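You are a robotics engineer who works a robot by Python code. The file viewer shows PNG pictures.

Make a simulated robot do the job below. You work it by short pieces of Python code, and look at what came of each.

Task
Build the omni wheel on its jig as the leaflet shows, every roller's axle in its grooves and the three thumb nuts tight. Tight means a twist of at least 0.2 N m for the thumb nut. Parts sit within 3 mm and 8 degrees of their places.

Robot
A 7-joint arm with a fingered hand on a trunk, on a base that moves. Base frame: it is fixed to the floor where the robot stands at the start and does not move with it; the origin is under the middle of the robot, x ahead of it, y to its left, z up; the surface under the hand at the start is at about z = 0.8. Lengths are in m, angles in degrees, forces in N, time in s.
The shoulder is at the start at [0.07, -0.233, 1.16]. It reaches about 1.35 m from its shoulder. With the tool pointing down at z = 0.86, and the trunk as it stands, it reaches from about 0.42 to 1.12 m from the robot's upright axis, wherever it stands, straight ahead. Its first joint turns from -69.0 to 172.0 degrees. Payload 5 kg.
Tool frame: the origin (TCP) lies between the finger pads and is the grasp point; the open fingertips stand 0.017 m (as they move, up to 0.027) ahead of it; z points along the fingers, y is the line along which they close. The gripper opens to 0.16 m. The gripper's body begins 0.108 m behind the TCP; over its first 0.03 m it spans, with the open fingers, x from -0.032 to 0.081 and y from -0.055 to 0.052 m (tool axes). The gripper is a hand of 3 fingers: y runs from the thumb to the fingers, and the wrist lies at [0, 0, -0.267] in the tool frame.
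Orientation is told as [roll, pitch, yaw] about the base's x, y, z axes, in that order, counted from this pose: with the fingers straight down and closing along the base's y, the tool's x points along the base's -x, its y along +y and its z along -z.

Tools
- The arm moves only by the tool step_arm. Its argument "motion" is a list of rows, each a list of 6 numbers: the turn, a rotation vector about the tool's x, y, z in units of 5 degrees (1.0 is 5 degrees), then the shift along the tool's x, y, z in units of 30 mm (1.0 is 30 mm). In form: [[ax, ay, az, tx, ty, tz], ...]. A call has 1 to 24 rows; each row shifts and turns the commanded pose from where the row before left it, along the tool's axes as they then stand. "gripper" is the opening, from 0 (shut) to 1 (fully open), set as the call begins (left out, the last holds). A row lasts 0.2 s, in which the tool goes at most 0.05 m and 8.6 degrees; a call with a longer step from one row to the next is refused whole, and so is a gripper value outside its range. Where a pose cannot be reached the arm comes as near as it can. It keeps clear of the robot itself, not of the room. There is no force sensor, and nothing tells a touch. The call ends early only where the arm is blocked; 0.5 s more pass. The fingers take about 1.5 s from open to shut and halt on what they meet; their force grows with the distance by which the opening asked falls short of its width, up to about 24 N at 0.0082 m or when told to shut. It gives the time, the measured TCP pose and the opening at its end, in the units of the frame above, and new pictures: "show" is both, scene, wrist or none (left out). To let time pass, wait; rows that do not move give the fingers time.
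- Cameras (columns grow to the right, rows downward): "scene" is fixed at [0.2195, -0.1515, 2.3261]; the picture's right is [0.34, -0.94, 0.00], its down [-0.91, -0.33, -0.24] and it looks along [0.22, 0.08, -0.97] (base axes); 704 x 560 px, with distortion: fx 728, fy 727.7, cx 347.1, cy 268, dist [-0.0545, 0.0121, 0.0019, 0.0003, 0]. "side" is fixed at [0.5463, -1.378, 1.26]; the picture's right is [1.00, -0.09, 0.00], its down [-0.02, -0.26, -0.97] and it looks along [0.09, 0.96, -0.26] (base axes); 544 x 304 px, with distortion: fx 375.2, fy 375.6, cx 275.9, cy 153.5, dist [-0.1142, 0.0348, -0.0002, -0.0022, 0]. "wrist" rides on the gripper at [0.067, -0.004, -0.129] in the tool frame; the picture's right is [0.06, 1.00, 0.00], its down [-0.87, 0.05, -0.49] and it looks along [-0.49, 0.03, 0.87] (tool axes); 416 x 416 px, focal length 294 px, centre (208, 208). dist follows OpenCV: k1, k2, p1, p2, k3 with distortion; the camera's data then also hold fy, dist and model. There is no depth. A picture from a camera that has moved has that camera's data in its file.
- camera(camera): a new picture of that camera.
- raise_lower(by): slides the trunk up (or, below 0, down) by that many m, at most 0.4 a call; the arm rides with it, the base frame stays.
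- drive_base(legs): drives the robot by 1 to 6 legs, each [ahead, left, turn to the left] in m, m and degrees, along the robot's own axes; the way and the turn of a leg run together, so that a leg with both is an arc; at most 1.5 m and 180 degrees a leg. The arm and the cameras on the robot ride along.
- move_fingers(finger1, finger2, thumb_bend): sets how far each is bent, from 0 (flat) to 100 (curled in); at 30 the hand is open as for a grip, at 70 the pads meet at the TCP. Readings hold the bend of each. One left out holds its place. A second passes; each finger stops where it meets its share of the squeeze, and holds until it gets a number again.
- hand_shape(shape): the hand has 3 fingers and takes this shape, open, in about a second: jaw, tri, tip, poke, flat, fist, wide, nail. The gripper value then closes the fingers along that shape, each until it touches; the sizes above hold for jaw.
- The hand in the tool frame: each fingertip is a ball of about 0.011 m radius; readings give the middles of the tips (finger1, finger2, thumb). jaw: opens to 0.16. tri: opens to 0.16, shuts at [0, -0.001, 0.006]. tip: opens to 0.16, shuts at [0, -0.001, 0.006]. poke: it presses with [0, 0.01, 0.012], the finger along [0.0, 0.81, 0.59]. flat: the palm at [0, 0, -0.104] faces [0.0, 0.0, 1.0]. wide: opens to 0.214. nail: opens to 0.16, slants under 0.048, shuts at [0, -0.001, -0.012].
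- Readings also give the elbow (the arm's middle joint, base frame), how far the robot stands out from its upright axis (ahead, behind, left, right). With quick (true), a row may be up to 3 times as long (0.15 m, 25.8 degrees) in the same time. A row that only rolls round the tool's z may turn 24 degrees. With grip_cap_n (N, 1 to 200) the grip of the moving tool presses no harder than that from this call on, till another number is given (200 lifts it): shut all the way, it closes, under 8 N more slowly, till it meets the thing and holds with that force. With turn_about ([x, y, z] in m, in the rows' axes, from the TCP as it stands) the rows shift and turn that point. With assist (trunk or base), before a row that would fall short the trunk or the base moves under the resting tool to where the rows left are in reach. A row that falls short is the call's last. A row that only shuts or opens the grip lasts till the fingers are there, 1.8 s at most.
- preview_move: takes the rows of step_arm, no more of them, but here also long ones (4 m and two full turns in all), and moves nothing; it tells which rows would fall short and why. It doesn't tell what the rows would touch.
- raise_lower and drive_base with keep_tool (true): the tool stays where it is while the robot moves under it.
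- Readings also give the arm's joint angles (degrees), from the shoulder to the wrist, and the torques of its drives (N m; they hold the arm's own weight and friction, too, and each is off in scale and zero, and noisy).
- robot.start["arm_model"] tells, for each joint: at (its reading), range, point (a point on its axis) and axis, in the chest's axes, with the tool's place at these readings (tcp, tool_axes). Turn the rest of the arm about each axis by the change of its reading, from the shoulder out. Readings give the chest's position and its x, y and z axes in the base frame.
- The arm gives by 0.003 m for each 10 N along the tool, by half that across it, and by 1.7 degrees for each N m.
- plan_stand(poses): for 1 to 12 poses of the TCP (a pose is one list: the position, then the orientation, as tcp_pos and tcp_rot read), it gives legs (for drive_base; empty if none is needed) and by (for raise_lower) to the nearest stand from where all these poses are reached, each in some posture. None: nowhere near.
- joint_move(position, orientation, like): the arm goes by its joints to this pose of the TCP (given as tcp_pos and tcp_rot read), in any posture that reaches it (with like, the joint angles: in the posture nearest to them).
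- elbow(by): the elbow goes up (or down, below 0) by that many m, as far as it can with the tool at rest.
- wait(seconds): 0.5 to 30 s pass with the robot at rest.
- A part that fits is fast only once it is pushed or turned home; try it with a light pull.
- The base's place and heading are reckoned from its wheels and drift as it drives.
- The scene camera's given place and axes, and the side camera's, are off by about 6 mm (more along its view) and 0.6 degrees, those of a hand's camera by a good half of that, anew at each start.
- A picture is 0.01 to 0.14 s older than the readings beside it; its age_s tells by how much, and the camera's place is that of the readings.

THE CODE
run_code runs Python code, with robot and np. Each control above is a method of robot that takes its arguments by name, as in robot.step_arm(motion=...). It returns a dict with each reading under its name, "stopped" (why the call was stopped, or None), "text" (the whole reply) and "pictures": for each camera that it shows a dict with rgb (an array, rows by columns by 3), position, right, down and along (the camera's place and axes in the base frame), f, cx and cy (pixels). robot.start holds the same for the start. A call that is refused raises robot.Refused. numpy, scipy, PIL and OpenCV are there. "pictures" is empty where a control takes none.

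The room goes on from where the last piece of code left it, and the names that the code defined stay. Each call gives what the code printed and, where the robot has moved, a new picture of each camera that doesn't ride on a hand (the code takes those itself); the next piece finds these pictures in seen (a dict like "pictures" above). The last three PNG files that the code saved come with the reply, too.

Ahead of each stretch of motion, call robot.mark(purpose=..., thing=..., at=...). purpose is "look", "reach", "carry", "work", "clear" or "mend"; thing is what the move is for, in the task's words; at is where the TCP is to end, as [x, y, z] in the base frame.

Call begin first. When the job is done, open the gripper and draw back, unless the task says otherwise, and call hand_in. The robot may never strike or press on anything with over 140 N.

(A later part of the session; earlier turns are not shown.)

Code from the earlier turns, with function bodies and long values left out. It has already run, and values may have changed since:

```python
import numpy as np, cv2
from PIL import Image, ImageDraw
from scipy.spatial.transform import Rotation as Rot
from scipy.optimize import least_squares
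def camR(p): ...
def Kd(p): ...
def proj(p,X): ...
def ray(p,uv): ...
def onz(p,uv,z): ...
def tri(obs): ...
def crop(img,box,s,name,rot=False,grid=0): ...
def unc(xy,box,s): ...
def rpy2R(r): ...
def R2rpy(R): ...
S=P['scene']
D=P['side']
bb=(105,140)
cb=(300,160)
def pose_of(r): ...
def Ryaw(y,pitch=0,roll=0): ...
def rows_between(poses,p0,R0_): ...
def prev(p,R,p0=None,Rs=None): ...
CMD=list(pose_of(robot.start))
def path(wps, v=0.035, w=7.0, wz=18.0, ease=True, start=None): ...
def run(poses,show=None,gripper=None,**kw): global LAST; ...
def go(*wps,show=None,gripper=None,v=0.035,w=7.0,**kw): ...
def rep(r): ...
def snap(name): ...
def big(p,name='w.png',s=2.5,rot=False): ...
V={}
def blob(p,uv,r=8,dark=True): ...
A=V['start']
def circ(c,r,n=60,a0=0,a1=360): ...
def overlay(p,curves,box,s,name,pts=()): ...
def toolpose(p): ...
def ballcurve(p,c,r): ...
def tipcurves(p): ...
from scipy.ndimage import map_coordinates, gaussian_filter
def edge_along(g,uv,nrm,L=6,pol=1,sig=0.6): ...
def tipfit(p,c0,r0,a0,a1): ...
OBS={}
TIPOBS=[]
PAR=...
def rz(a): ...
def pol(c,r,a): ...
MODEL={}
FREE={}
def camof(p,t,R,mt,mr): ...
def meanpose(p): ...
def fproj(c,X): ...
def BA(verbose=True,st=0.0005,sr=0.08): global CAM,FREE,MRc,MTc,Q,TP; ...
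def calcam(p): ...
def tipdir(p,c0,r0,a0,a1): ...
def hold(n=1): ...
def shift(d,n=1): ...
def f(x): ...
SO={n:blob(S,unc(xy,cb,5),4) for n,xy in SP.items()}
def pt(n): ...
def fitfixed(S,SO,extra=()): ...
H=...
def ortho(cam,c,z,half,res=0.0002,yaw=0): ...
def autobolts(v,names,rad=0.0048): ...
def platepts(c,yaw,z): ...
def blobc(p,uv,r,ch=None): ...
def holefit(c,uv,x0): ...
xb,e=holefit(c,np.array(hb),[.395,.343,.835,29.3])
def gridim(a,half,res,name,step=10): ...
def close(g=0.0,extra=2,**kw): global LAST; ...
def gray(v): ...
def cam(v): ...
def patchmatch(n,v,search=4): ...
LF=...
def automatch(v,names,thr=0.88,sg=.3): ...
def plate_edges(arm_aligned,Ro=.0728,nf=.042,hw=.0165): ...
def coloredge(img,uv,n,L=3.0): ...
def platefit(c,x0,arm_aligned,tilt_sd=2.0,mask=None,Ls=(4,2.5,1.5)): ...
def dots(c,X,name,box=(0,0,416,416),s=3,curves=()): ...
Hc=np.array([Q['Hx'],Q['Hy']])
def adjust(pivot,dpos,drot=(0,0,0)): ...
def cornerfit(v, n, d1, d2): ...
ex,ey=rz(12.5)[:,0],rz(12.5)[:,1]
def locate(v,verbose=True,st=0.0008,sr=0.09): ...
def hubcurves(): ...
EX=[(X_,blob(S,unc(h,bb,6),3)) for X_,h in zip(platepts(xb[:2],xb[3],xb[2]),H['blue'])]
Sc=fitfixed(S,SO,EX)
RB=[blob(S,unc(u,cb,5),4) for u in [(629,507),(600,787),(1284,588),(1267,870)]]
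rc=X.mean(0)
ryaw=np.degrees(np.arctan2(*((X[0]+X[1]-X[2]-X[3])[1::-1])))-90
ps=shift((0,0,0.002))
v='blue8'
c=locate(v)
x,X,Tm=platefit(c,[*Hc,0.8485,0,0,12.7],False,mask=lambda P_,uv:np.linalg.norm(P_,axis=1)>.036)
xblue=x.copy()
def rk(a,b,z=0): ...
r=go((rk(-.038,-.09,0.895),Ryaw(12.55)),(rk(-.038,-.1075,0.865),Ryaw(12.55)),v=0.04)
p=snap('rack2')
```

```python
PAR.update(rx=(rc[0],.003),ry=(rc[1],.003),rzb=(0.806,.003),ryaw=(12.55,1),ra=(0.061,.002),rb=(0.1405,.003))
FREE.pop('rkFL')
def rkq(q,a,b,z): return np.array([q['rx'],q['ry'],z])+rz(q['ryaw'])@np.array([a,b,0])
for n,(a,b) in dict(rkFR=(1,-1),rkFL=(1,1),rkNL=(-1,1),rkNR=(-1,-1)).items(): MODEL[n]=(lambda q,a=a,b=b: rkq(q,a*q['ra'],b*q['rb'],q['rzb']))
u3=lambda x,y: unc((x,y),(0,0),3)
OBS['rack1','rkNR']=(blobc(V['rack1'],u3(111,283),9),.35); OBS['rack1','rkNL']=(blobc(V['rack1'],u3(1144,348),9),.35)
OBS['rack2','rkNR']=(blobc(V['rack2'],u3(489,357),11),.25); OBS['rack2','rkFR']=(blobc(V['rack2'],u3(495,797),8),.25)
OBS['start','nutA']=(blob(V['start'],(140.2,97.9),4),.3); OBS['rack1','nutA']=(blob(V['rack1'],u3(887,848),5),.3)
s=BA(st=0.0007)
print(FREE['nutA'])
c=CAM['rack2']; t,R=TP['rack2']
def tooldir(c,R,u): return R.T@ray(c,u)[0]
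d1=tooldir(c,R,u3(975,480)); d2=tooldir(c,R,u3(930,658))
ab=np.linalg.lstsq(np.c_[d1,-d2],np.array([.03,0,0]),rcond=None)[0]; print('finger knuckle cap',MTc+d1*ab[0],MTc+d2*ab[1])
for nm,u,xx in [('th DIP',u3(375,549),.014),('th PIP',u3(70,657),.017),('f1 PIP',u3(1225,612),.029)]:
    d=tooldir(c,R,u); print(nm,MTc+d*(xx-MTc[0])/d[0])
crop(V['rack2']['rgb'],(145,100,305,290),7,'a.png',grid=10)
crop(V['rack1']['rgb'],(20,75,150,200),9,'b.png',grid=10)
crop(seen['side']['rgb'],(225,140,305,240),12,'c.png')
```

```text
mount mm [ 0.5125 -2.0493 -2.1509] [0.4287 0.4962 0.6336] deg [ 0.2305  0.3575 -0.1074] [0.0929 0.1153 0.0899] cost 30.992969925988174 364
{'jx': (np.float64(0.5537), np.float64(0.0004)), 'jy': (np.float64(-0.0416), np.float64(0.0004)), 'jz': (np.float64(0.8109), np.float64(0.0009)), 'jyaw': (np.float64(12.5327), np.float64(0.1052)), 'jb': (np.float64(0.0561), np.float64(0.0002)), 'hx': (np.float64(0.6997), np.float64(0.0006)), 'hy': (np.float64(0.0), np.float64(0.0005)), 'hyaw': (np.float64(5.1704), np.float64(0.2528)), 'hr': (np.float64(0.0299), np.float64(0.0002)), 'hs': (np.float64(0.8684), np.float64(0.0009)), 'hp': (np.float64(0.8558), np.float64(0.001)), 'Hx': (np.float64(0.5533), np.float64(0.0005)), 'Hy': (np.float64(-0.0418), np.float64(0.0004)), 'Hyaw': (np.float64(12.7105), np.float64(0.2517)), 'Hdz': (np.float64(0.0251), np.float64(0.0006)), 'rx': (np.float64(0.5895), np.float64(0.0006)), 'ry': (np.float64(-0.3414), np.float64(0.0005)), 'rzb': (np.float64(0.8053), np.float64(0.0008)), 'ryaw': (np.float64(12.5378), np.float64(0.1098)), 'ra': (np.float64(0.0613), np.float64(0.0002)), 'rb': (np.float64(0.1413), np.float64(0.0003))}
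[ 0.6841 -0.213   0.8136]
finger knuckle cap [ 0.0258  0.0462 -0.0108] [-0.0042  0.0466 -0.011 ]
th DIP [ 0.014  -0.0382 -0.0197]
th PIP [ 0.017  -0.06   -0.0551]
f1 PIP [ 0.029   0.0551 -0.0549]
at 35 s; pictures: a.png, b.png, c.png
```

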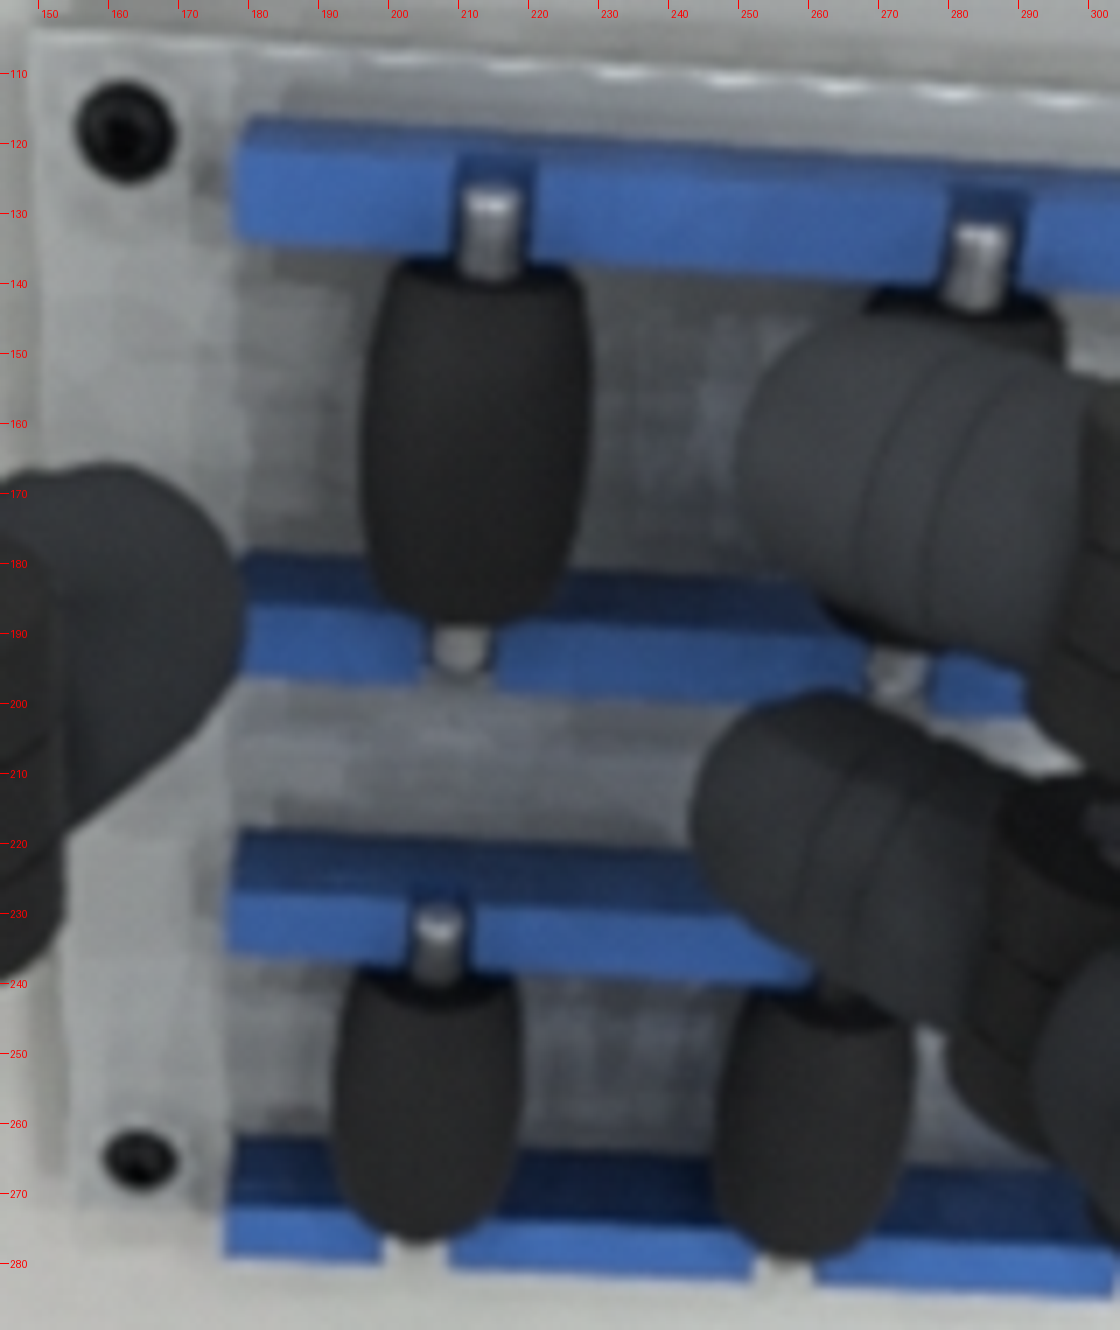

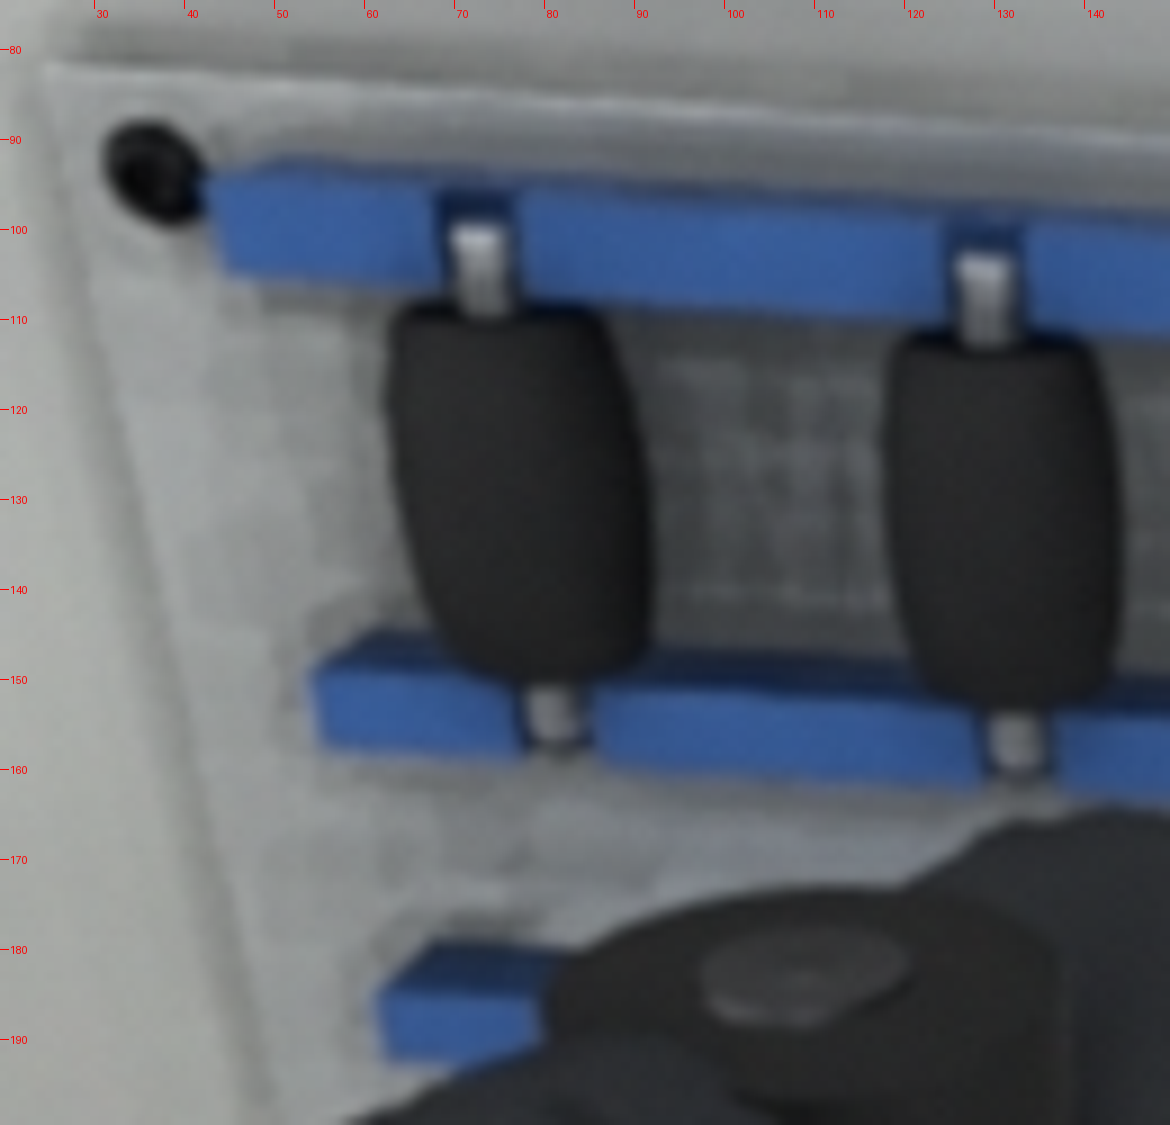

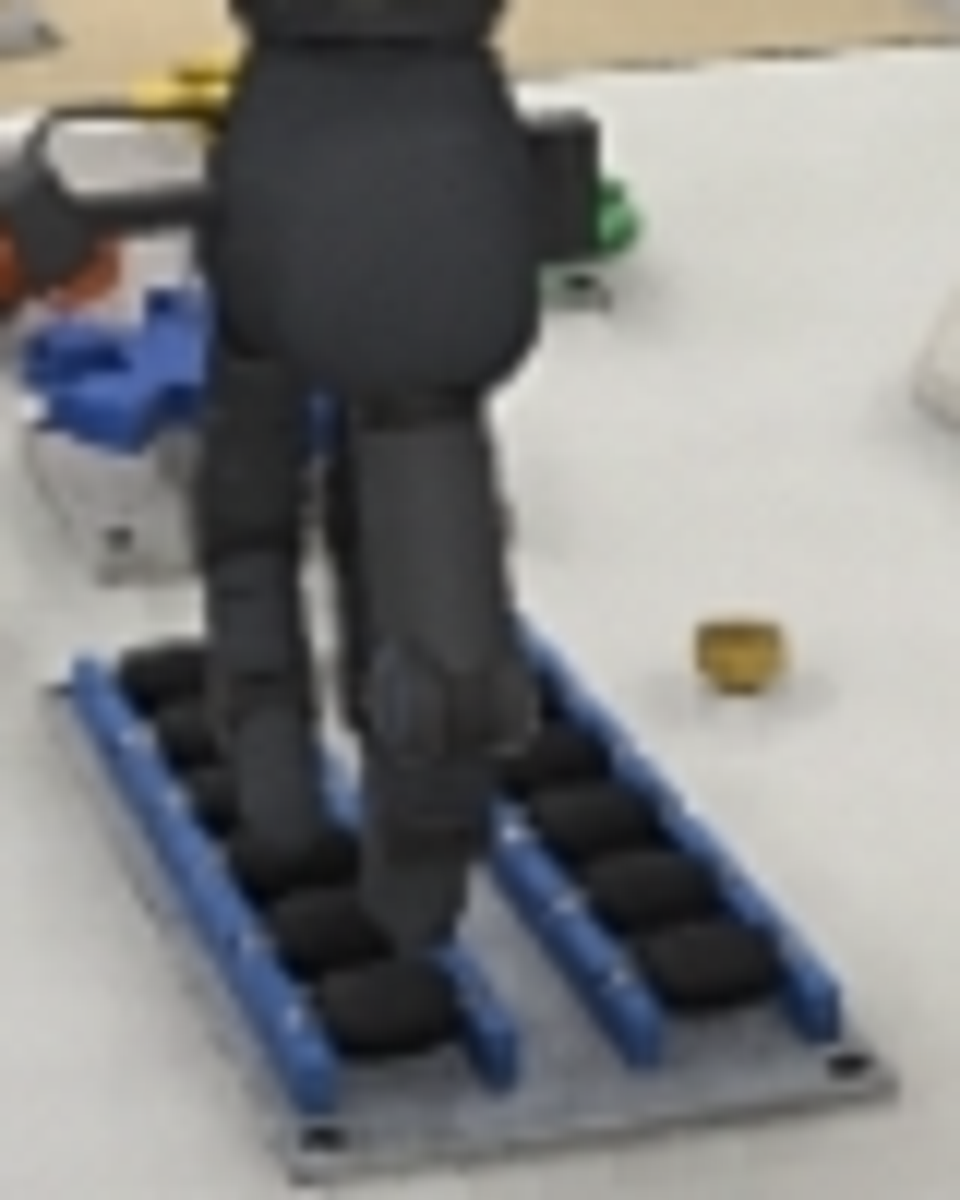

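```python
c2,c1=CAM['rack2'],CAM['rack1']
def inrack(X): return np.r_[(rz(Q['ryaw']).T@(X-[Q['rx'],Q['ry'],0]))[:2]*1000,X[2]*1000].round(1)
for n,a,b in [('r1 top in',(236,237),(222,272)),('r2 top far',(240,673),(320,745)),('r2 bot near',(246,551),(372,632)),('r3 top near',(229,886),(378,995)),('r3 top far',(226,950),(386,1058)),('r3 bot',(241,828),(437,939)),('axle end',(490,203),(477,238)),('axle end2',(981,238),(983,268)),('barrel mid',(477,440),(519,492))]:
    X,e=tri([(c2,unc(a,(145,100),7)),(c1,unc(b,(20,75),9))]); print(n,inrack(X),e)
def rkp(a,b,z): return rkq(Q,a,b,z)
def roller_curves(cen,ax,Rm=.010,Re=.0078,hl=.0155,ha=.0228,ra=.0025):
    ax=np.array(ax,float); u=np.cross(ax,[0,0,1.]); u/=np.linalg.norm(u); w=np.cross(u,ax); t=np.linspace(0,2*np.pi,40); out=[]
    ring=lambda s,r: cen+ax*s+r*(np.outer(np.cos(t),u)+np.outer(np.sin(t),w))
    for s,r in [(-ha,ra),(-hl,ra),(-hl,Re),(0,Rm),(hl,Re),(ha,ra)]: out.append(ring(s,r))
    return out
cv=[]
ax=rz(Q['ryaw'])[:,0]
for a in (-.038,.038):
    for b in (-.1075,-.0645): cv+=roller_curves(rkp(a,b,.8172),ax)
overlay(c2,cv,(145,100,305,290),7,'a.png'); overlay(c1,cv,(20,75,150,200),9,'b.png')
```

```text
r1 top in [ -56.2 -129.9  819.4] [array([-0.03,  0.15]), array([ 0.01, -0.12])]
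r2 top far [ -14.2 -128.9  821.1] [array([-0.06,  0.2 ]), array([ 0.05, -0.17])]
r2 bot near [ -20.  -129.8  805.5] [array([-0.06,  0.22]), array([ 0.04, -0.18])]
r3 top near [  13.2 -130.1  817.3] [array([-0.16,  0.45]), array([ 0.15, -0.36])]
r3 top far [  20.  -130.1  818.7] [array([ 0.02, -0.06]), array([-0.02,  0.05])]
r3 bot [  13.4 -129.8  804.4] [array([ 0.08, -0.23]), array([-0.07,  0.18])]
axle end [ -60.2 -108.   818.3] [array([-0.04,  0.24]), array([ 0.01, -0.19])]
axle end2 [-60.1 -64.8 818.4] [array([ 0.05, -0.19]), array([-0.02,  0.16])]
barrel mid [ -38.5 -107.6  818.8] [array([-0.06,  0.23]), array([ 0.03, -0.19])]
at 35 s; pictures: a.png, b.png
```

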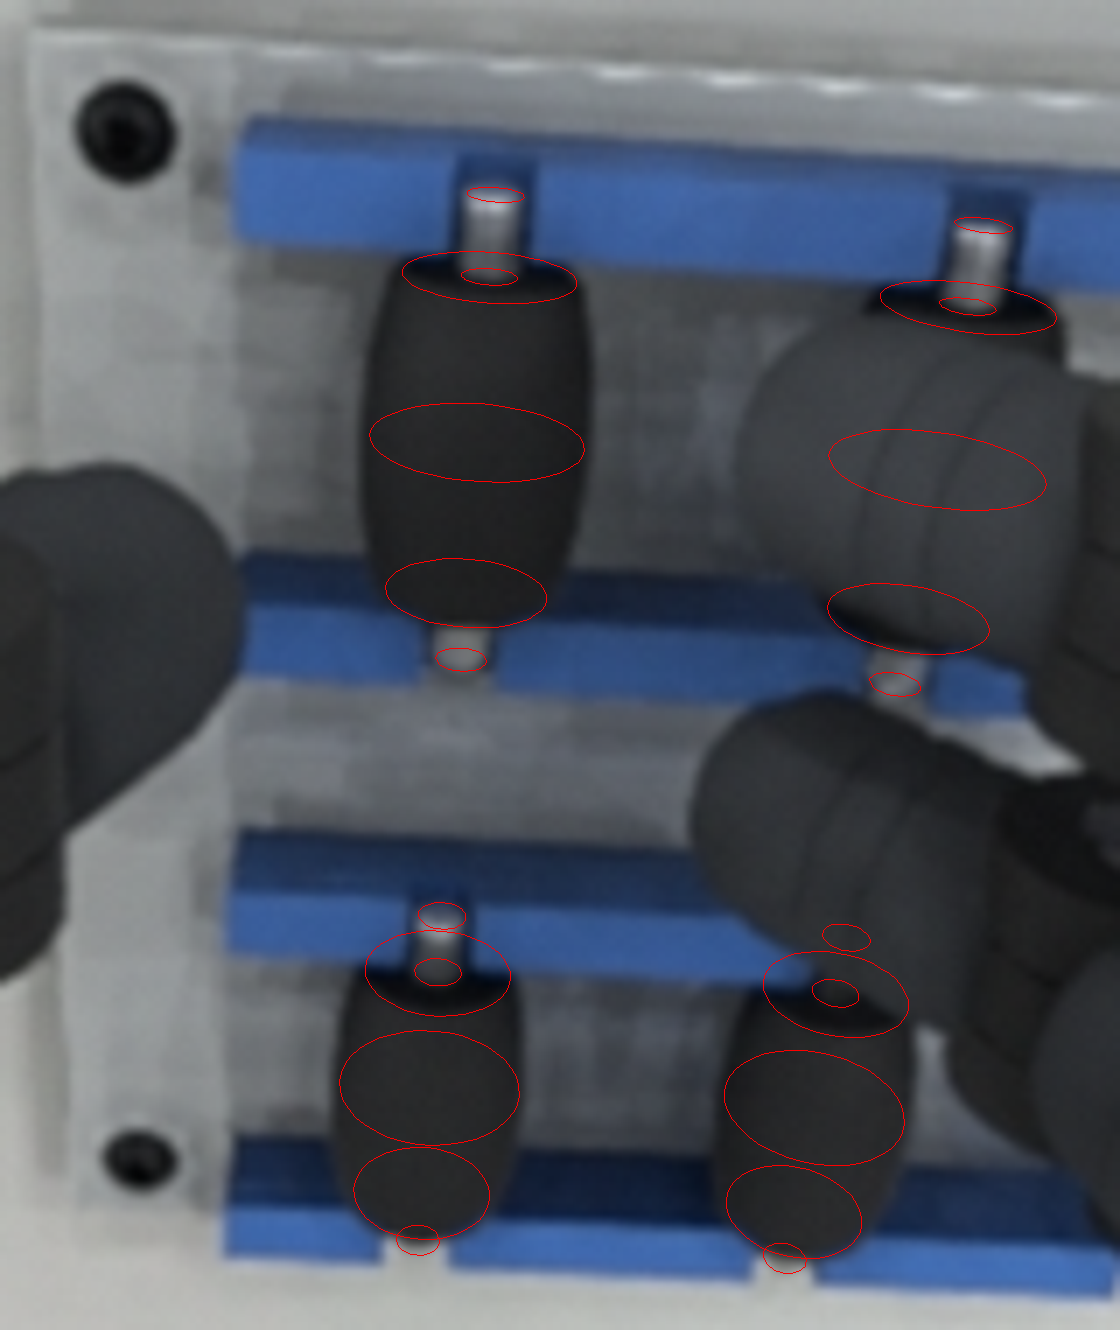

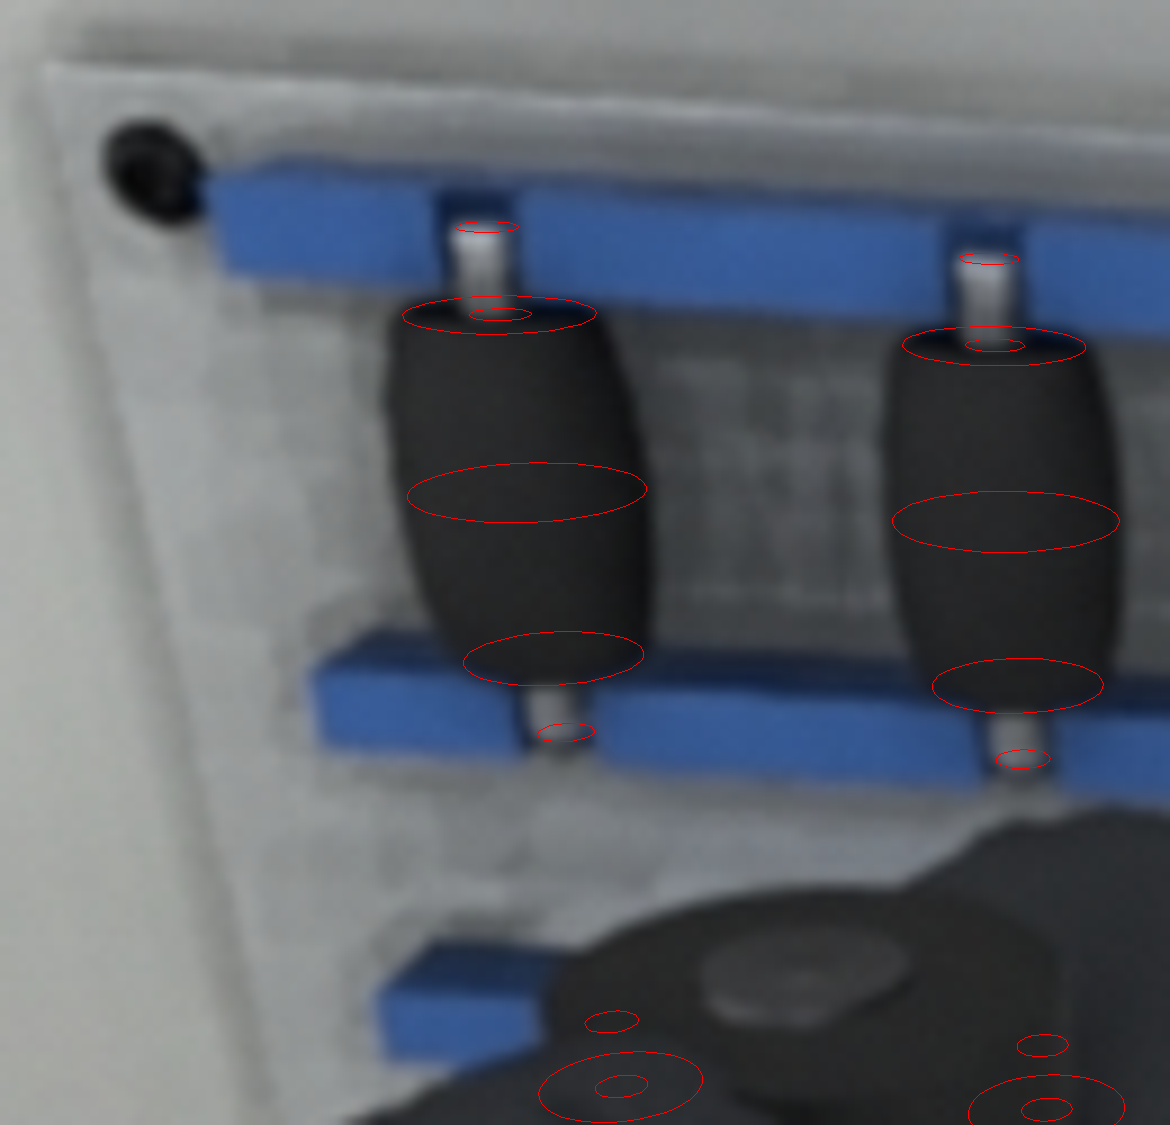

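```python
def rprofile(s,Rm,Re,hl): return Rm-(Rm-Re)*(s/hl)**2
def roller_sil(c,cen,ax,Rm=.011,Re=.0093,hl=.015,ss=np.linspace(-.012,.012,9)):
    pts=[];nr=[]
    for s_ in ss:
        m=cen+ax*s_; d=c['position']-m; d=d-ax*(d@ax); L=np.linalg.norm(d); d/=L; u=np.cross(ax,d); r_=rprofile(s_,Rm,Re,hl)
        for sg in (1,-1): n=sg*u*np.sqrt(1-(r_/L)**2)+d*r_/L; pts.append(m+n*r_); nr.append(n)
    return np.array(pts),np.array(nr)
def meas(c,X,N,L=3):
    uv=proj(c,X); n=proj(c,X+N*1e-4)-uv; n/=np.linalg.norm(n,axis=1)[:,None]
    g=c['rgb'].astype(float).mean(2); e,st=edge_along(g,uv,n,L=L,pol=1); return e,n,st
sets=[(c2,-.038,-.1075),(c2,.038,-.1075),(c2,.038,-.0645),(c1,-.038,-.1075),(c1,-.038,-.0645),(c1,-.038,-.0215),(c1,-.038,.0215),(c1,.038,-.0215),(c1,.038,.0215)]
M_=[meas(c,*roller_sil(c,rkp(a,b,.8175),ax)) for c,a,b in sets]
def f(x):
    out=[]
    for (c,a,b),(e,n,st) in zip(sets,M_):
        X,_=roller_sil(c,rkp(a+x[4],b+x[3],x[0]),ax,x[1],x[2]); out.append((((proj(c,X)-e)*n).sum(1))[st>3])
    return np.concatenate(out)
s=least_squares(f,[.8175,.011,.0093,0,0],x_scale=.001,loss='cauchy',f_scale=.4); print(s.x*1000,np.median(np.abs(s.fun)))
def Rlean(yaw,lean): return Ryaw(yaw)@Rot.from_euler('x',-lean,degrees=True).as_matrix()
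print(Rlean(0,20))
RC=np.array([0,0.0008,0.0140])
def tcp_for(cen,R,rcv=None): return cen-R@(RC if rcv is None else rcv)
def slot(phi,z,c=None): return pol([*(xblue[:2] if c is None else c),z],.064,phi)
def prevpath(wps):
    r=robot.preview_move(motion=rows_between(wps,CMD[0],CMD[1])); return r['text'].split('\nfingertips')[0]
for py,b,phis in [(12.55,-.1075,[312.85,252.85,192.85,12.85,282.85,342.85,222.85]),(192.55,.1075,[12.85,72.85,132.85,192.85,42.85,102.85,162.85])]:
    R1=Rlean(py,20); pk=tcp_for(rkp(-.038 if py<100 else .038,b,.8175),R1)
    pre=[(pk+[0,0,.05],Rlean((py+12.55)/2,0)),(pk+[0,0,.03],R1),(pk,R1)]
    print('pick',py,prevpath(pre))
    for ph in phis:
        y=ph+90; y=y-360*np.round((y-py)/360); R2=Rlean(y,24); q=tcp_for(slot(ph,.8467),R2)
        print('  ',ph,y,prevpath(pre+[(pk+[0,0,.08],R1),(q+[0,0,.06],R2),(q,R2)]))
```

```text
[817.3488  10.6642   8.7788  -0.0832  -1.4289] 0.14518519317619105
[[-1.      0.      0.    ]
 [ 0.      0.9397  0.342 ]
 [ 0.      0.342  -0.9397]]
pick 12.55 every row is in reach
   312.85 42.85000000000002 every row is in reach
   252.85 -17.149999999999977 every row is in reach
   192.85 -77.14999999999998 would fall short: row 5, 6 (row 5: joint 3, 4 at its end (1 is at the shoulder); short by 0.198 m and 43.0 degrees; the last pose is in reach with the trunk moved by 0.2 m; with assist the robot looks for a place from which the rows are in reach)
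   12.85 102.85 every row is in reach
   282.85 12.850000000000023 every row is in reach
   342.85 72.85000000000002 every row is in reach
   222.85 -47.14999999999998 would fall short: row 5, 6 (row 5: joint 3, 4 at its end (1 is at the shoulder); short by 0.119 m and 19.0 degrees; the last pose is in reach with the trunk moved by 0.15 m; with assist the robot looks for a place from which the rows are in reach)
pick 192.55 every row is in reach
   12.85 102.85 every row is in reach
   72.85 162.85 every row is in reach
   132.85 222.85 every row is in reach
   192.85 282.85 would fall short: row 5, 6 (row 5: joint 3, 4 at its end (1 is at the shoulder); short by 0.094 m and 42.0 degrees; the last pose is in reach with the trunk moved by 0.2 m; with assist the robot looks for a place from which the rows are in reach)
   42.85 132.85 every row is in reach
   102.85 192.85 every row is in reach
   162.85 252.85 would fall short: row 5, 6 (row 5: joint 4 at its end (1 is at the shoulder); short by 0.044 m and 12.0 degrees; the last pose is in reach with the trunk moved by 0.05 m; with assist the robot looks for a place from which the rows are in reach)
at 35 s; pictures: scene, side
```

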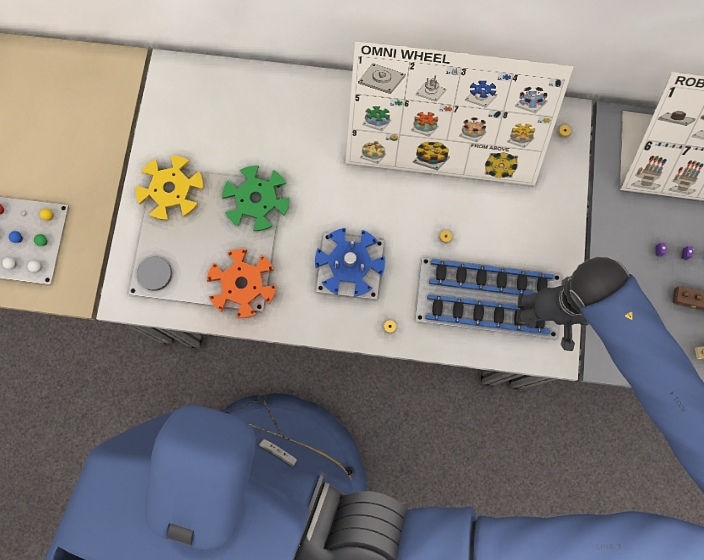

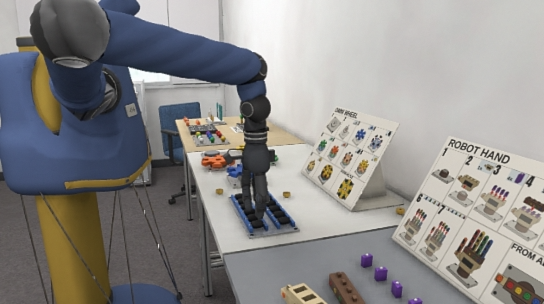

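```python
ZR=0.8174
RC=np.array([0,-0.0006,0.0143])
R1=Rlean(12.55,20); cen=rkp(-.038,-.1075,ZR); pk=tcp_for(cen,R1); print(pk)
r=go((pk+[0,0,.02],R1),gripper=0.156); rep(r); v='r1a'; p=snap(v)
c=calcam(p); t,R=meanpose(p)
def tipc(c,p,t,R): return [ballcurve(c,t+R@np.array(f),rr) for f,rr in zip(p['fingertips'],(.01,.01,.0115))]
overlay(c,roller_curves(cen,ax,.0108,.0089,.015,.0225)+tipc(c,p,t,R),(0,0,416,416),3,'a.png',[pt('rkNR'),pt('rkFR')])
```

```text
[ 0.5767 -0.4589  0.831 ]
t 35.8 tcp [0.5764, -0.4593, 0.8503] [19.8, -0.3, 12.4] err mm [-0.3 -0.4 -0.7] w 0.0247 bend [64.0, 64.0, 64.0]
  tips [[0.0149, 0.0228, 0.0055], [-0.0147, 0.0226, 0.0067], [0.0004, -0.0236, 0.0047]]
  q [128.5, 75.8, -130.5, 116.9, -73.9, 23.8, 28.4] tau [16.68, -17.51, 13.84, 0.78, 0.48, 0.53, -0.15]
at 36 s; pictures: scene, side, a.png
```

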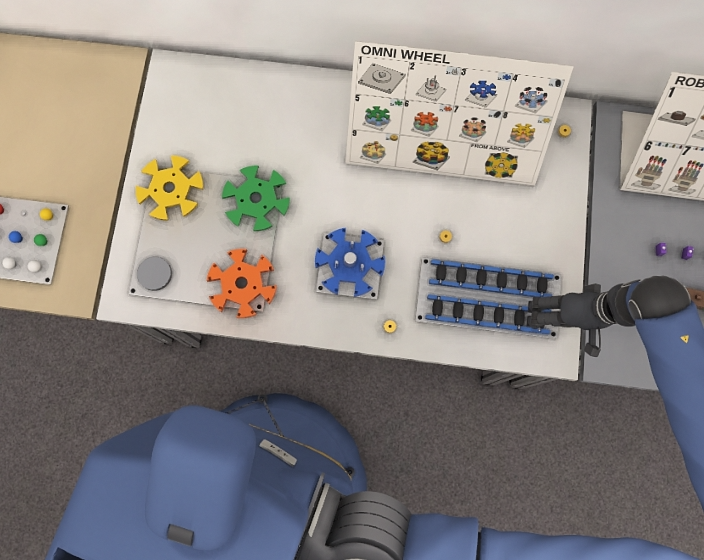

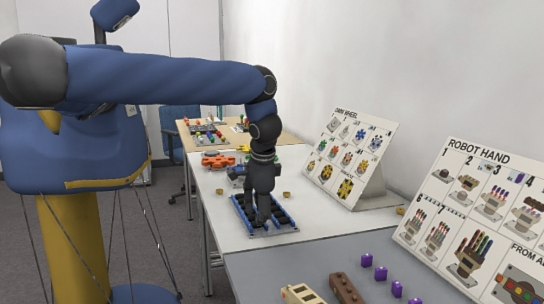

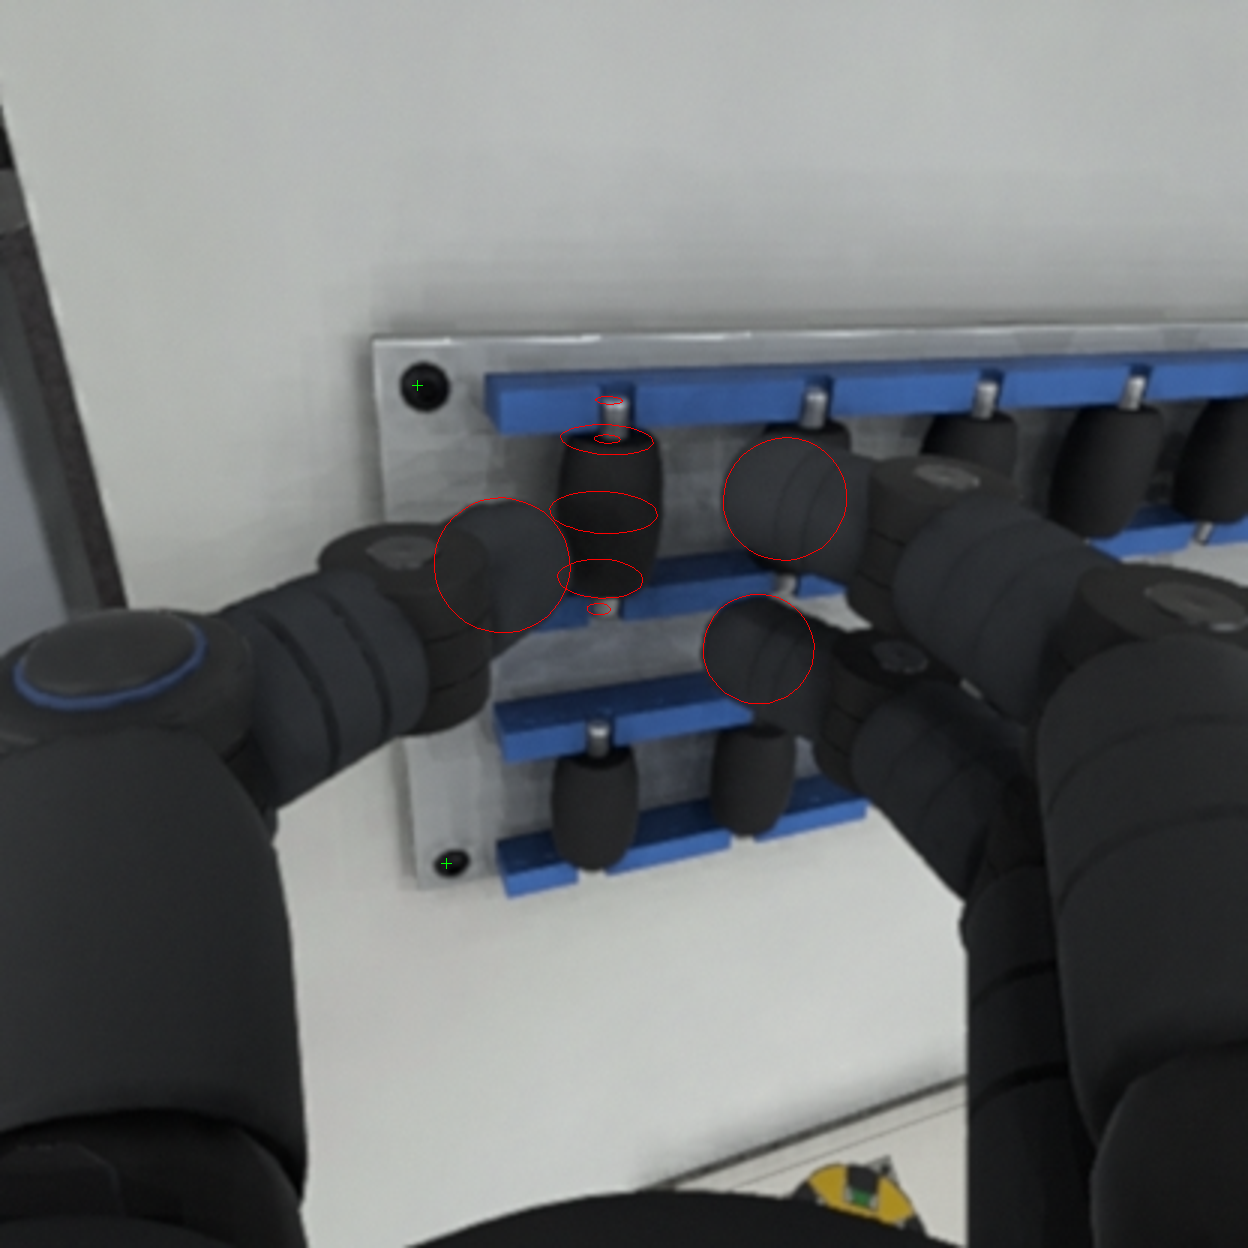

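```python
v='r1a'
OBS[v,'rkNR']=(blobc(V[v],u3(425,386),12),.25); OBS[v,'rkFR']=(blobc(V[v],u3(451,862),8),.3)
for k,c0,r0,a0,a1 in [(0,(261,166),20,120,280),(1,(253,216),18,100,215)]: TIPOBS.append((v,k,tipdir(V[v],c0,r0,a0,a1)[0]))
s=BA(st=0.0007)
RK=dict(zt=.8195,ai=.018,ao=.025,row=.038,gw=.0032,L=.130,pitch=.043,pa=.0705,pb=.1505,zp=.8045)
def rack_edges(K):
    P_=[];N=[]
    bs_=[(i-2.5)*K['pitch'] for i in range(6)]
    for row in (-1,1):
        for sd in (-1,1):
            a0=row*K['row']+sd*K['ai']; a1=row*K['row']+sd*K['ao']; am=(a0+a1)/2
            for b in [bb_+d for bb_ in bs_ for d in (-.017,-.009,.009,.017)]:
                P_+=[[a0,b,K['zt']],[a1,b,K['zt']]]; N+=[[-sd,0,0],[sd,0,0]]
            for e_ in (-1,1):
                for da in (-.0015,.0015):
                    P_.append([am+da,e_*K['L'],K['zt']]); N.append([0,e_,0])
                    for b in bs_: P_.append([am+da,b+e_*K['gw'],K['zt']]); N.append([0,-e_,0])
    P_=np.array(P_); N=np.array(N,float); Rk=rz(Q['ryaw'])
    return P_@Rk.T+[Q['rx'],Q['ry'],0],N@Rk.T
def measure_edges(c,X,N,chan,L=2.5,inmin=None,thr=6):
    uv=proj(c,X); tg=proj(c,X+np.cross([0,0,1],N)*1e-4)-uv; n=np.c_[tg[:,1],-tg[:,0]]; n/=np.linalg.norm(n,axis=1)[:,None]
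    n*=np.sign(((proj(c,X+N*1e-4)-uv)*n).sum(1))[:,None]
    ok=(uv.min(1)>5)&(uv.max(1)<410)&((X-c['position'])@c['along']>0.05); e=uv.copy(); st=np.zeros(len(uv))
    e[ok],st[ok]=edge_along(chan,uv[ok],n[ok],L=L+.5,pol=-1,sig=.4); ok&=(st>thr)&(np.abs(((e-uv)*n).sum(1))<L)
    if inmin is not None:
        img=c['rgb'].astype(float); q=(e-2*n).T[::-1]; ok&=inmin(np.stack([map_coordinates(img[:,:,k],q,order=1,mode='nearest') for k in range(3)],1))
    return e,n,ok
def handmask(v,uv,grow=3):
    # pixels that the hand covers: dark, colourless regions joined to the picture's lower rim
    a=V[v]['rgb'].astype(int); m=((a.max(2)<85)&(a[:,:,2]-a[:,:,0]<22)).astype(np.uint8); m=cv2.morphologyEx(m,cv2.MORPH_OPEN,np.ones((5,5),np.uint8))
    n_,lab=cv2.connectedComponents(m); ids=set(lab[-3,:])|set(lab[250:,2])|set(lab[250:,-3]); ids.discard(0); m=cv2.dilate(np.isin(lab,list(ids)).astype(np.uint8),np.ones((2*grow+1,)*2,np.uint8))
    q=np.clip(np.round(uv).astype(int),0,415); return m[q[:,1],q[:,0]]>0
isblue=lambda col:(col[:,2]-col[:,0]>55)&(col[:,2]>105)
def rack_meas(v,c,L=2.5):
    X,N=rack_edges(RK); a=V[v]['rgb'].astype(float); e,n,ok=measure_edges(c,X,N,a[:,:,2]-a[:,:,0],L,isblue); ok&=~handmask(v,e); return X,e,n,ok
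vs=['rack1','rack2','r1a']
for it in range(2):
    MS={v:rack_meas(v,CAM[v]) for v in vs}; keys=['zt','ai','ao','row','gw','L','pitch']
    def f(x):
        K=dict(RK); K.update(zip(keys,x[:7])); X,_=rack_edges(K); X=X+rz(Q['ryaw'])@[x[7],x[8],0]
        return np.concatenate([((proj(CAM[v],X)-MS[v][1])*MS[v][2]).sum(1)[MS[v][3]] for v in vs]+[x[7:]/.0005])
    s=least_squares(f,[RK[k] for k in keys]+[0,0],x_scale=.001,loss='cauchy',f_scale=.3); RK.update(zip(keys,s.x)); print(s.x*1000,np.median(np.abs(s.fun)),len(s.fun))
X,e,n,ok=MS['r1a']; c=CAM['r1a']
dots(c,X[ok],'a.png',(110,100,416,310),4.5,roller_curves(cen,ax,.0108,.0089,.015,.0225))
print((TP['r1a'][0]-CMD[0])*1000)
```

```text
mount mm [ 0.6096 -2.2312 -2.2246] [0.4125 0.4683 0.6134] deg [ 0.2403  0.348  -0.115 ] [0.0921 0.1135 0.0841] cost 34.59195149612969 380
{'jx': (np.float64(0.5537), np.float64(0.0004)), 'jy': (np.float64(-0.0418), np.float64(0.0004)), 'jz': (np.float64(0.8112), np.float64(0.0009)), 'jyaw': (np.float64(12.5301), np.float64(0.0987)), 'jb': (np.float64(0.0561), np.float64(0.0002)), 'hx': (np.float64(0.6996), np.float64(0.0006)), 'hy': (np.float64(-0.0002), np.float64(0.0005)), 'hyaw': (np.float64(5.1635), np.float64(0.25)), 'hr': (np.float64(0.0299), np.float64(0.0002)), 'hs': (np.float64(0.8686), np.float64(0.0009)), 'hp': (np.float64(0.856), np.float64(0.0009)), 'Hx': (np.float64(0.5532), np.float64(0.0005)), 'Hy': (np.float64(-0.0419), np.float64(0.0004)), 'Hyaw': (np.float64(12.705), np.float64(0.2493)), 'Hdz': (np.float64(0.025), np.float64(0.0006)), 'rx': (np.float64(0.5895), np.float64(0.0005)), 'ry': (np.float64(-0.3412), np.float64(0.0005)), 'rzb': (np.float64(0.8057), np.float64(0.0007)), 'ryaw': (np.float64(12.5442), np.float64(0.0963)), 'ra': (np.float64(0.0612), np.float64(0.0002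)), 'rb': (np.float64(0.1411), np.float64(0.0003))}
[818.8625  17.402   25.5379  38.0642   3.3583 130.0548  43.0102  -0.0235  -0.0284] 0.1521818658812361 312
[818.8506  17.4091  25.5408  38.0667   3.3635 130.0699  43.013   -0.0156  -0.0189] 0.14891314045115484 312
[-0.7117 -1.5788  0.5589]
at 36 s; pictures: a.png
```

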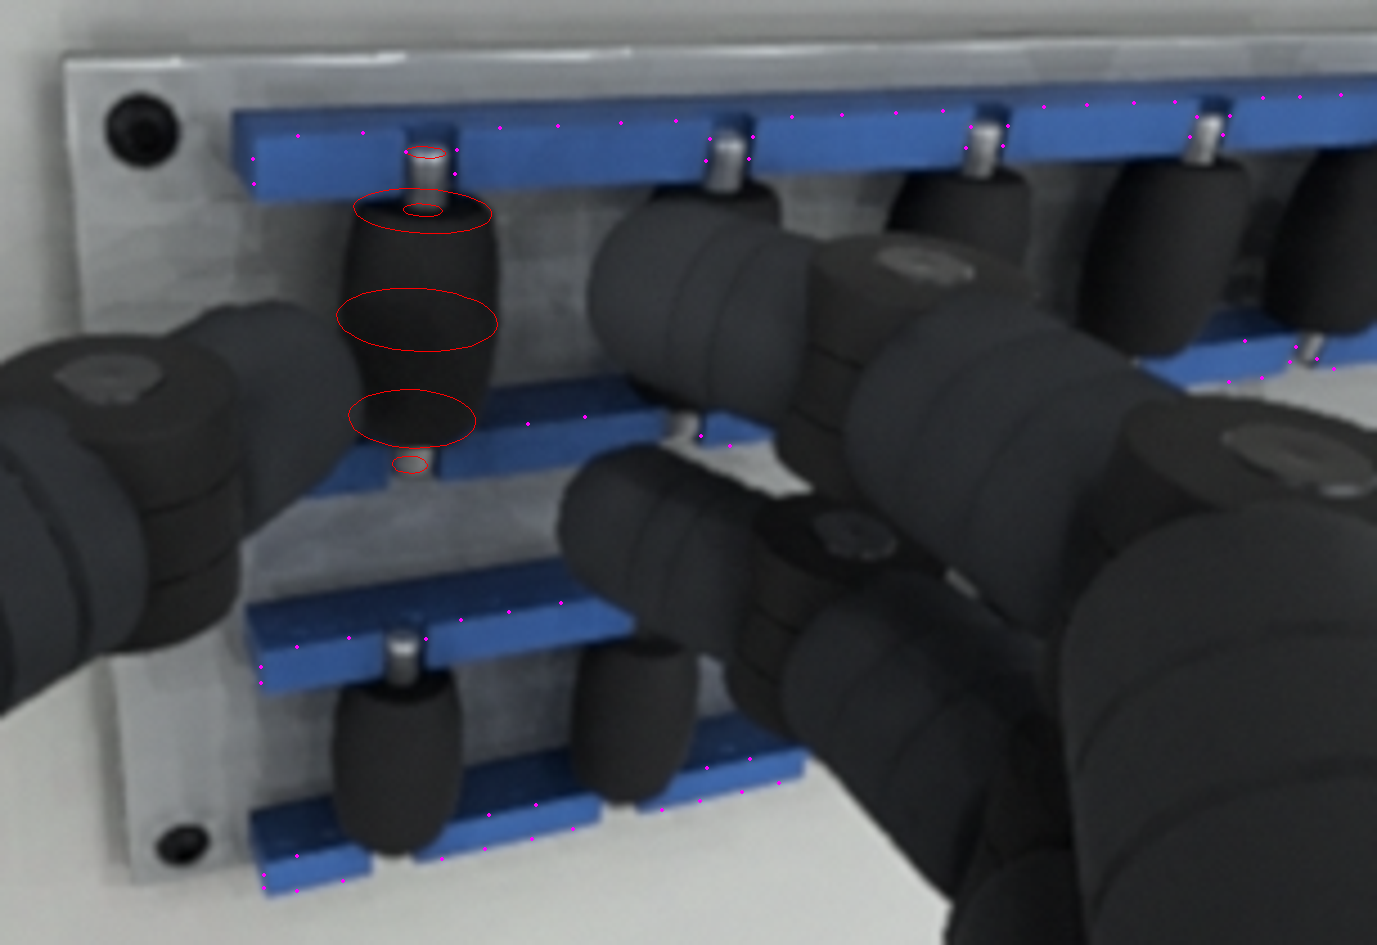

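```python
def locate2(v,measfun,Ls=(5,3,1.8),verbose=True,st=0.0009,sr=0.09,sg=0.45):
    t0,R0_=meanpose(V[v]); ob=[(pt(n),uv,s_) for (w,n),(uv,s_) in OBS.items() if w==v]
    def mk(x):
        t=t0+x[:3]*st; R=Rot.from_rotvec(x[3:]*sr,degrees=True).as_matrix()@R0_; c=camof(V[v],t,R,MTc,MRc); c['cx']=c['cy']=207.5; return c,t,R
    x=np.zeros(6)
    for L in Ls:
        X,e,n,ok=measfun(v,mk(x)[0],L)
        def f(x):
            c=mk(x)[0]; return np.concatenate([((proj(c,X[ok])-e[ok])*n[ok]).sum(1)/sg]+[(fproj(c,Y)-uv)/s_ for Y,uv,s_ in ob]+[x/2]*4)
        s=least_squares(f,x,loss='cauchy',f_scale=max(1,L/1.8)); x=s.x
    c,t,R=mk(x); CAM[v]=c; TP[v]=(t,R); sd=np.sqrt(np.diag(np.linalg.inv(s.jac.T@s.jac)))
    if verbose: print(v,'edges',ok.sum(),'med px',(np.median(np.abs(s.fun[:ok.sum()]))*sg).round(2),'tcp',t,'vs cmd',((t-V[v]['cmd'][0])*1000).round(2),'sd',(sd[:3]*st*1000).round(2),'rot',Rot.from_matrix(R@V[v]['cmd'][1].T).as_rotvec(degrees=True).round(2))
    return c,X[ok]
for v in vs: locate2(v,rack_meas)
c1,c2,c3=[CAM[v] for v in vs]
sets=[(c2,-.038,-.1075),(c2,.038,-.1075),(c2,.038,-.0645),(c1,-.038,-.1075),(c1,-.038,-.0645),(c1,-.038,-.0215),(c1,-.038,.0215),(c1,.038,-.0215),(c1,.038,.0215),(c3,-.038,-.1075),(c3,.038,-.1075),(c3,.038,-.0645)]
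M_=[meas(c,*roller_sil(c,rkp(a,b,.8165),ax,.0108,.0089),L=2) for c,a,b in sets]
def f(x):
    out=[]
    for (c,a,b),(e,n,st) in zip(sets,M_):
        X,_=roller_sil(c,rkp(a+x[4],b+x[3],x[0]),ax,x[1],x[2]); out.append((((proj(c,X)-e)*n).sum(1))[st>3])
    return np.concatenate(out+[[x[4]/.001]])
s=least_squares(f,[.8175,.011,.0093,0,0],x_scale=.001,loss='cauchy',f_scale=.4); print(s.x*1000,np.median(np.abs(s.fun)))
# axle stubs: lateral middle and near end
def stub(c,cen,ax,sgn):
    # sgn*ax points to the stub; returns sideways offset (m) and the end's place
    a=c['rgb'].astype(float); g=a[:,:,0]; u=np.cross([0,0,1.],ax); u/=np.linalg.norm(u)
    ys=np.linspace(-.005,.005,41); prof=np.mean([map_coordinates(g,proj(c,cen+ax*sgn*s_+np.outer(ys,u)).T[::-1],order=3) for s_ in (.019,.020,.021)],0)
    w=np.clip(prof-(prof.max()*.35+prof.min()*.65),0,None); y=(w*ys).sum()/w.sum()
    ss=np.linspace(.017,.028,89); pr=np.mean([map_coordinates(g,proj(c,cen+np.outer(ss*sgn,ax)+u*(y+d)).T[::-1],order=3) for d in (-.0007,0,.0007)],0)
    i=int(np.argmin(np.gradient(gaussian_filter(pr,2)))); return y,ss[i]
for nm,c in [('rack1',c1),('rack2',c2),('r1a',c3)]:
    for a in (-.038,.038):
        print(nm,a,[tuple(np.round(np.array(stub(c,rkp(a,b,.8165),ax,-1))*1000,2).tolist()) for b in np.arange(-.1075,.11,.043) if 5<proj(c,rkp(a,b,.8165))[0,0]<405])
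```

```text
rack1 edges 174 med px 0.18 tcp [ 0.5509 -0.349   0.9246] vs cmd [-1.25  0.14 -0.35] sd [0.16 0.17 0.15] rot [0.14 0.05 0.15]
rack2 edges 67 med px 0.14 tcp [ 0.5747 -0.4548  0.8664] vs cmd [-0.76 -0.73  1.35] sd [0.11 0.11 0.2 ] rot [-0.    0.05  0.19]
r1a edges 70 med px 0.12 tcp [ 0.576  -0.4605  0.8516] vs cmd [-0.74 -1.6   0.54] sd [0.09 0.11 0.18] rot [-0.08 -0.35 -0.17]
[817.7017  10.6696   8.7232  -0.0741  -0.1212] 0.10147837050086744
rack1 -0.038 [(-1.32, 22.5), (-0.68, 22.62), (-0.11, 22.5), (0.37, 22.13), (0.66, 22.38), (1.31, 22.5)]
rack1 0.038 [(1.32, 19.13), (1.57, 23.38), (-0.32, 21.75), (0.47, 21.88), (0.89, 21.63), (0.09, 18.5)]
rack2 -0.038 [(-0.04, 22.25), (0.77, 22.25), (1.49, 22.88)]
rack2 0.038 [(-0.1, 21.12), (1.44, 27.38), (-3.65, 18.75), (0.73, 21.0)]
r1a -0.038 [(0.72, 22.13), (1.88, 21.88), (2.56, 22.38), (3.28, 22.38)]
r1a 0.038 [(0.63, 21.0), (-3.1, 19.0), (1.77, 23.88), (-2.09, 18.88), (2.41, 27.63)]
at 36 s; pictures: none, as the robot has not moved
```

```python
ZR=0.8176; RC=np.array([0,-0.0006,0.0140]); RM,RE=.0107,.00875
def rcurves(cen,ax): return roller_curves(cen,ax,RM,RE,.015,.0225)
def corrected(v,p_t,R_t,gain=1.0):
    t,R=TP[v]; pc,Rc=V[v]['cmd']; dR=Rot.from_matrix(R@Rc.T).as_rotvec()
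    return p_t-gain*(t-pc),Rot.from_rotvec(-gain*dR).as_matrix()@R_t
cen=rkp(-.0378,-.1075,ZR); pk=tcp_for(cen,R1); q,Rq=corrected('r1a',pk,R1,0.85)
r=run([(q+[0,0,d],Rq) for d in (.014,.007,.002,0)]); rep(r); v='r1b'; p=snap(v); c,X=locate2(v,rack_meas); print('off target mm',(TP[v][0]-pk)*1000)
dots(c,X,'a.png',(110,100,330,290),6,rcurves(cen,ax)+tipc(c,p,*TP[v]))
```

```text
t 37.1 tcp [0.5773, -0.458, 0.8325] [19.8, -0.1, 12.5] err mm [-0.2 -0.9  2. ] w 0.0248 bend [64.0, 64.0, 64.0]
  tips [[0.0149, 0.0228, 0.0055], [-0.0151, 0.0232, 0.0067], [0.0, -0.0235, 0.0038]]
  q [126.3, 75.4, -130.7, 116.6, -72.2, 22.6, 28.2] tau [15.4, -15.56, 12.93, 1.8, 0.56, 0.54, 0.04]
r1b edges 51 med px 0.16 tcp [ 0.5766 -0.4585  0.8326] vs cmd [-0.86 -1.38  2.13] sd [0.12 0.15 0.2 ] rot [-0.25 -0.42 -0.14]
off target mm [-0.2307 -0.0185  1.6652]
at 37 s; pictures: scene, side, a.png
```

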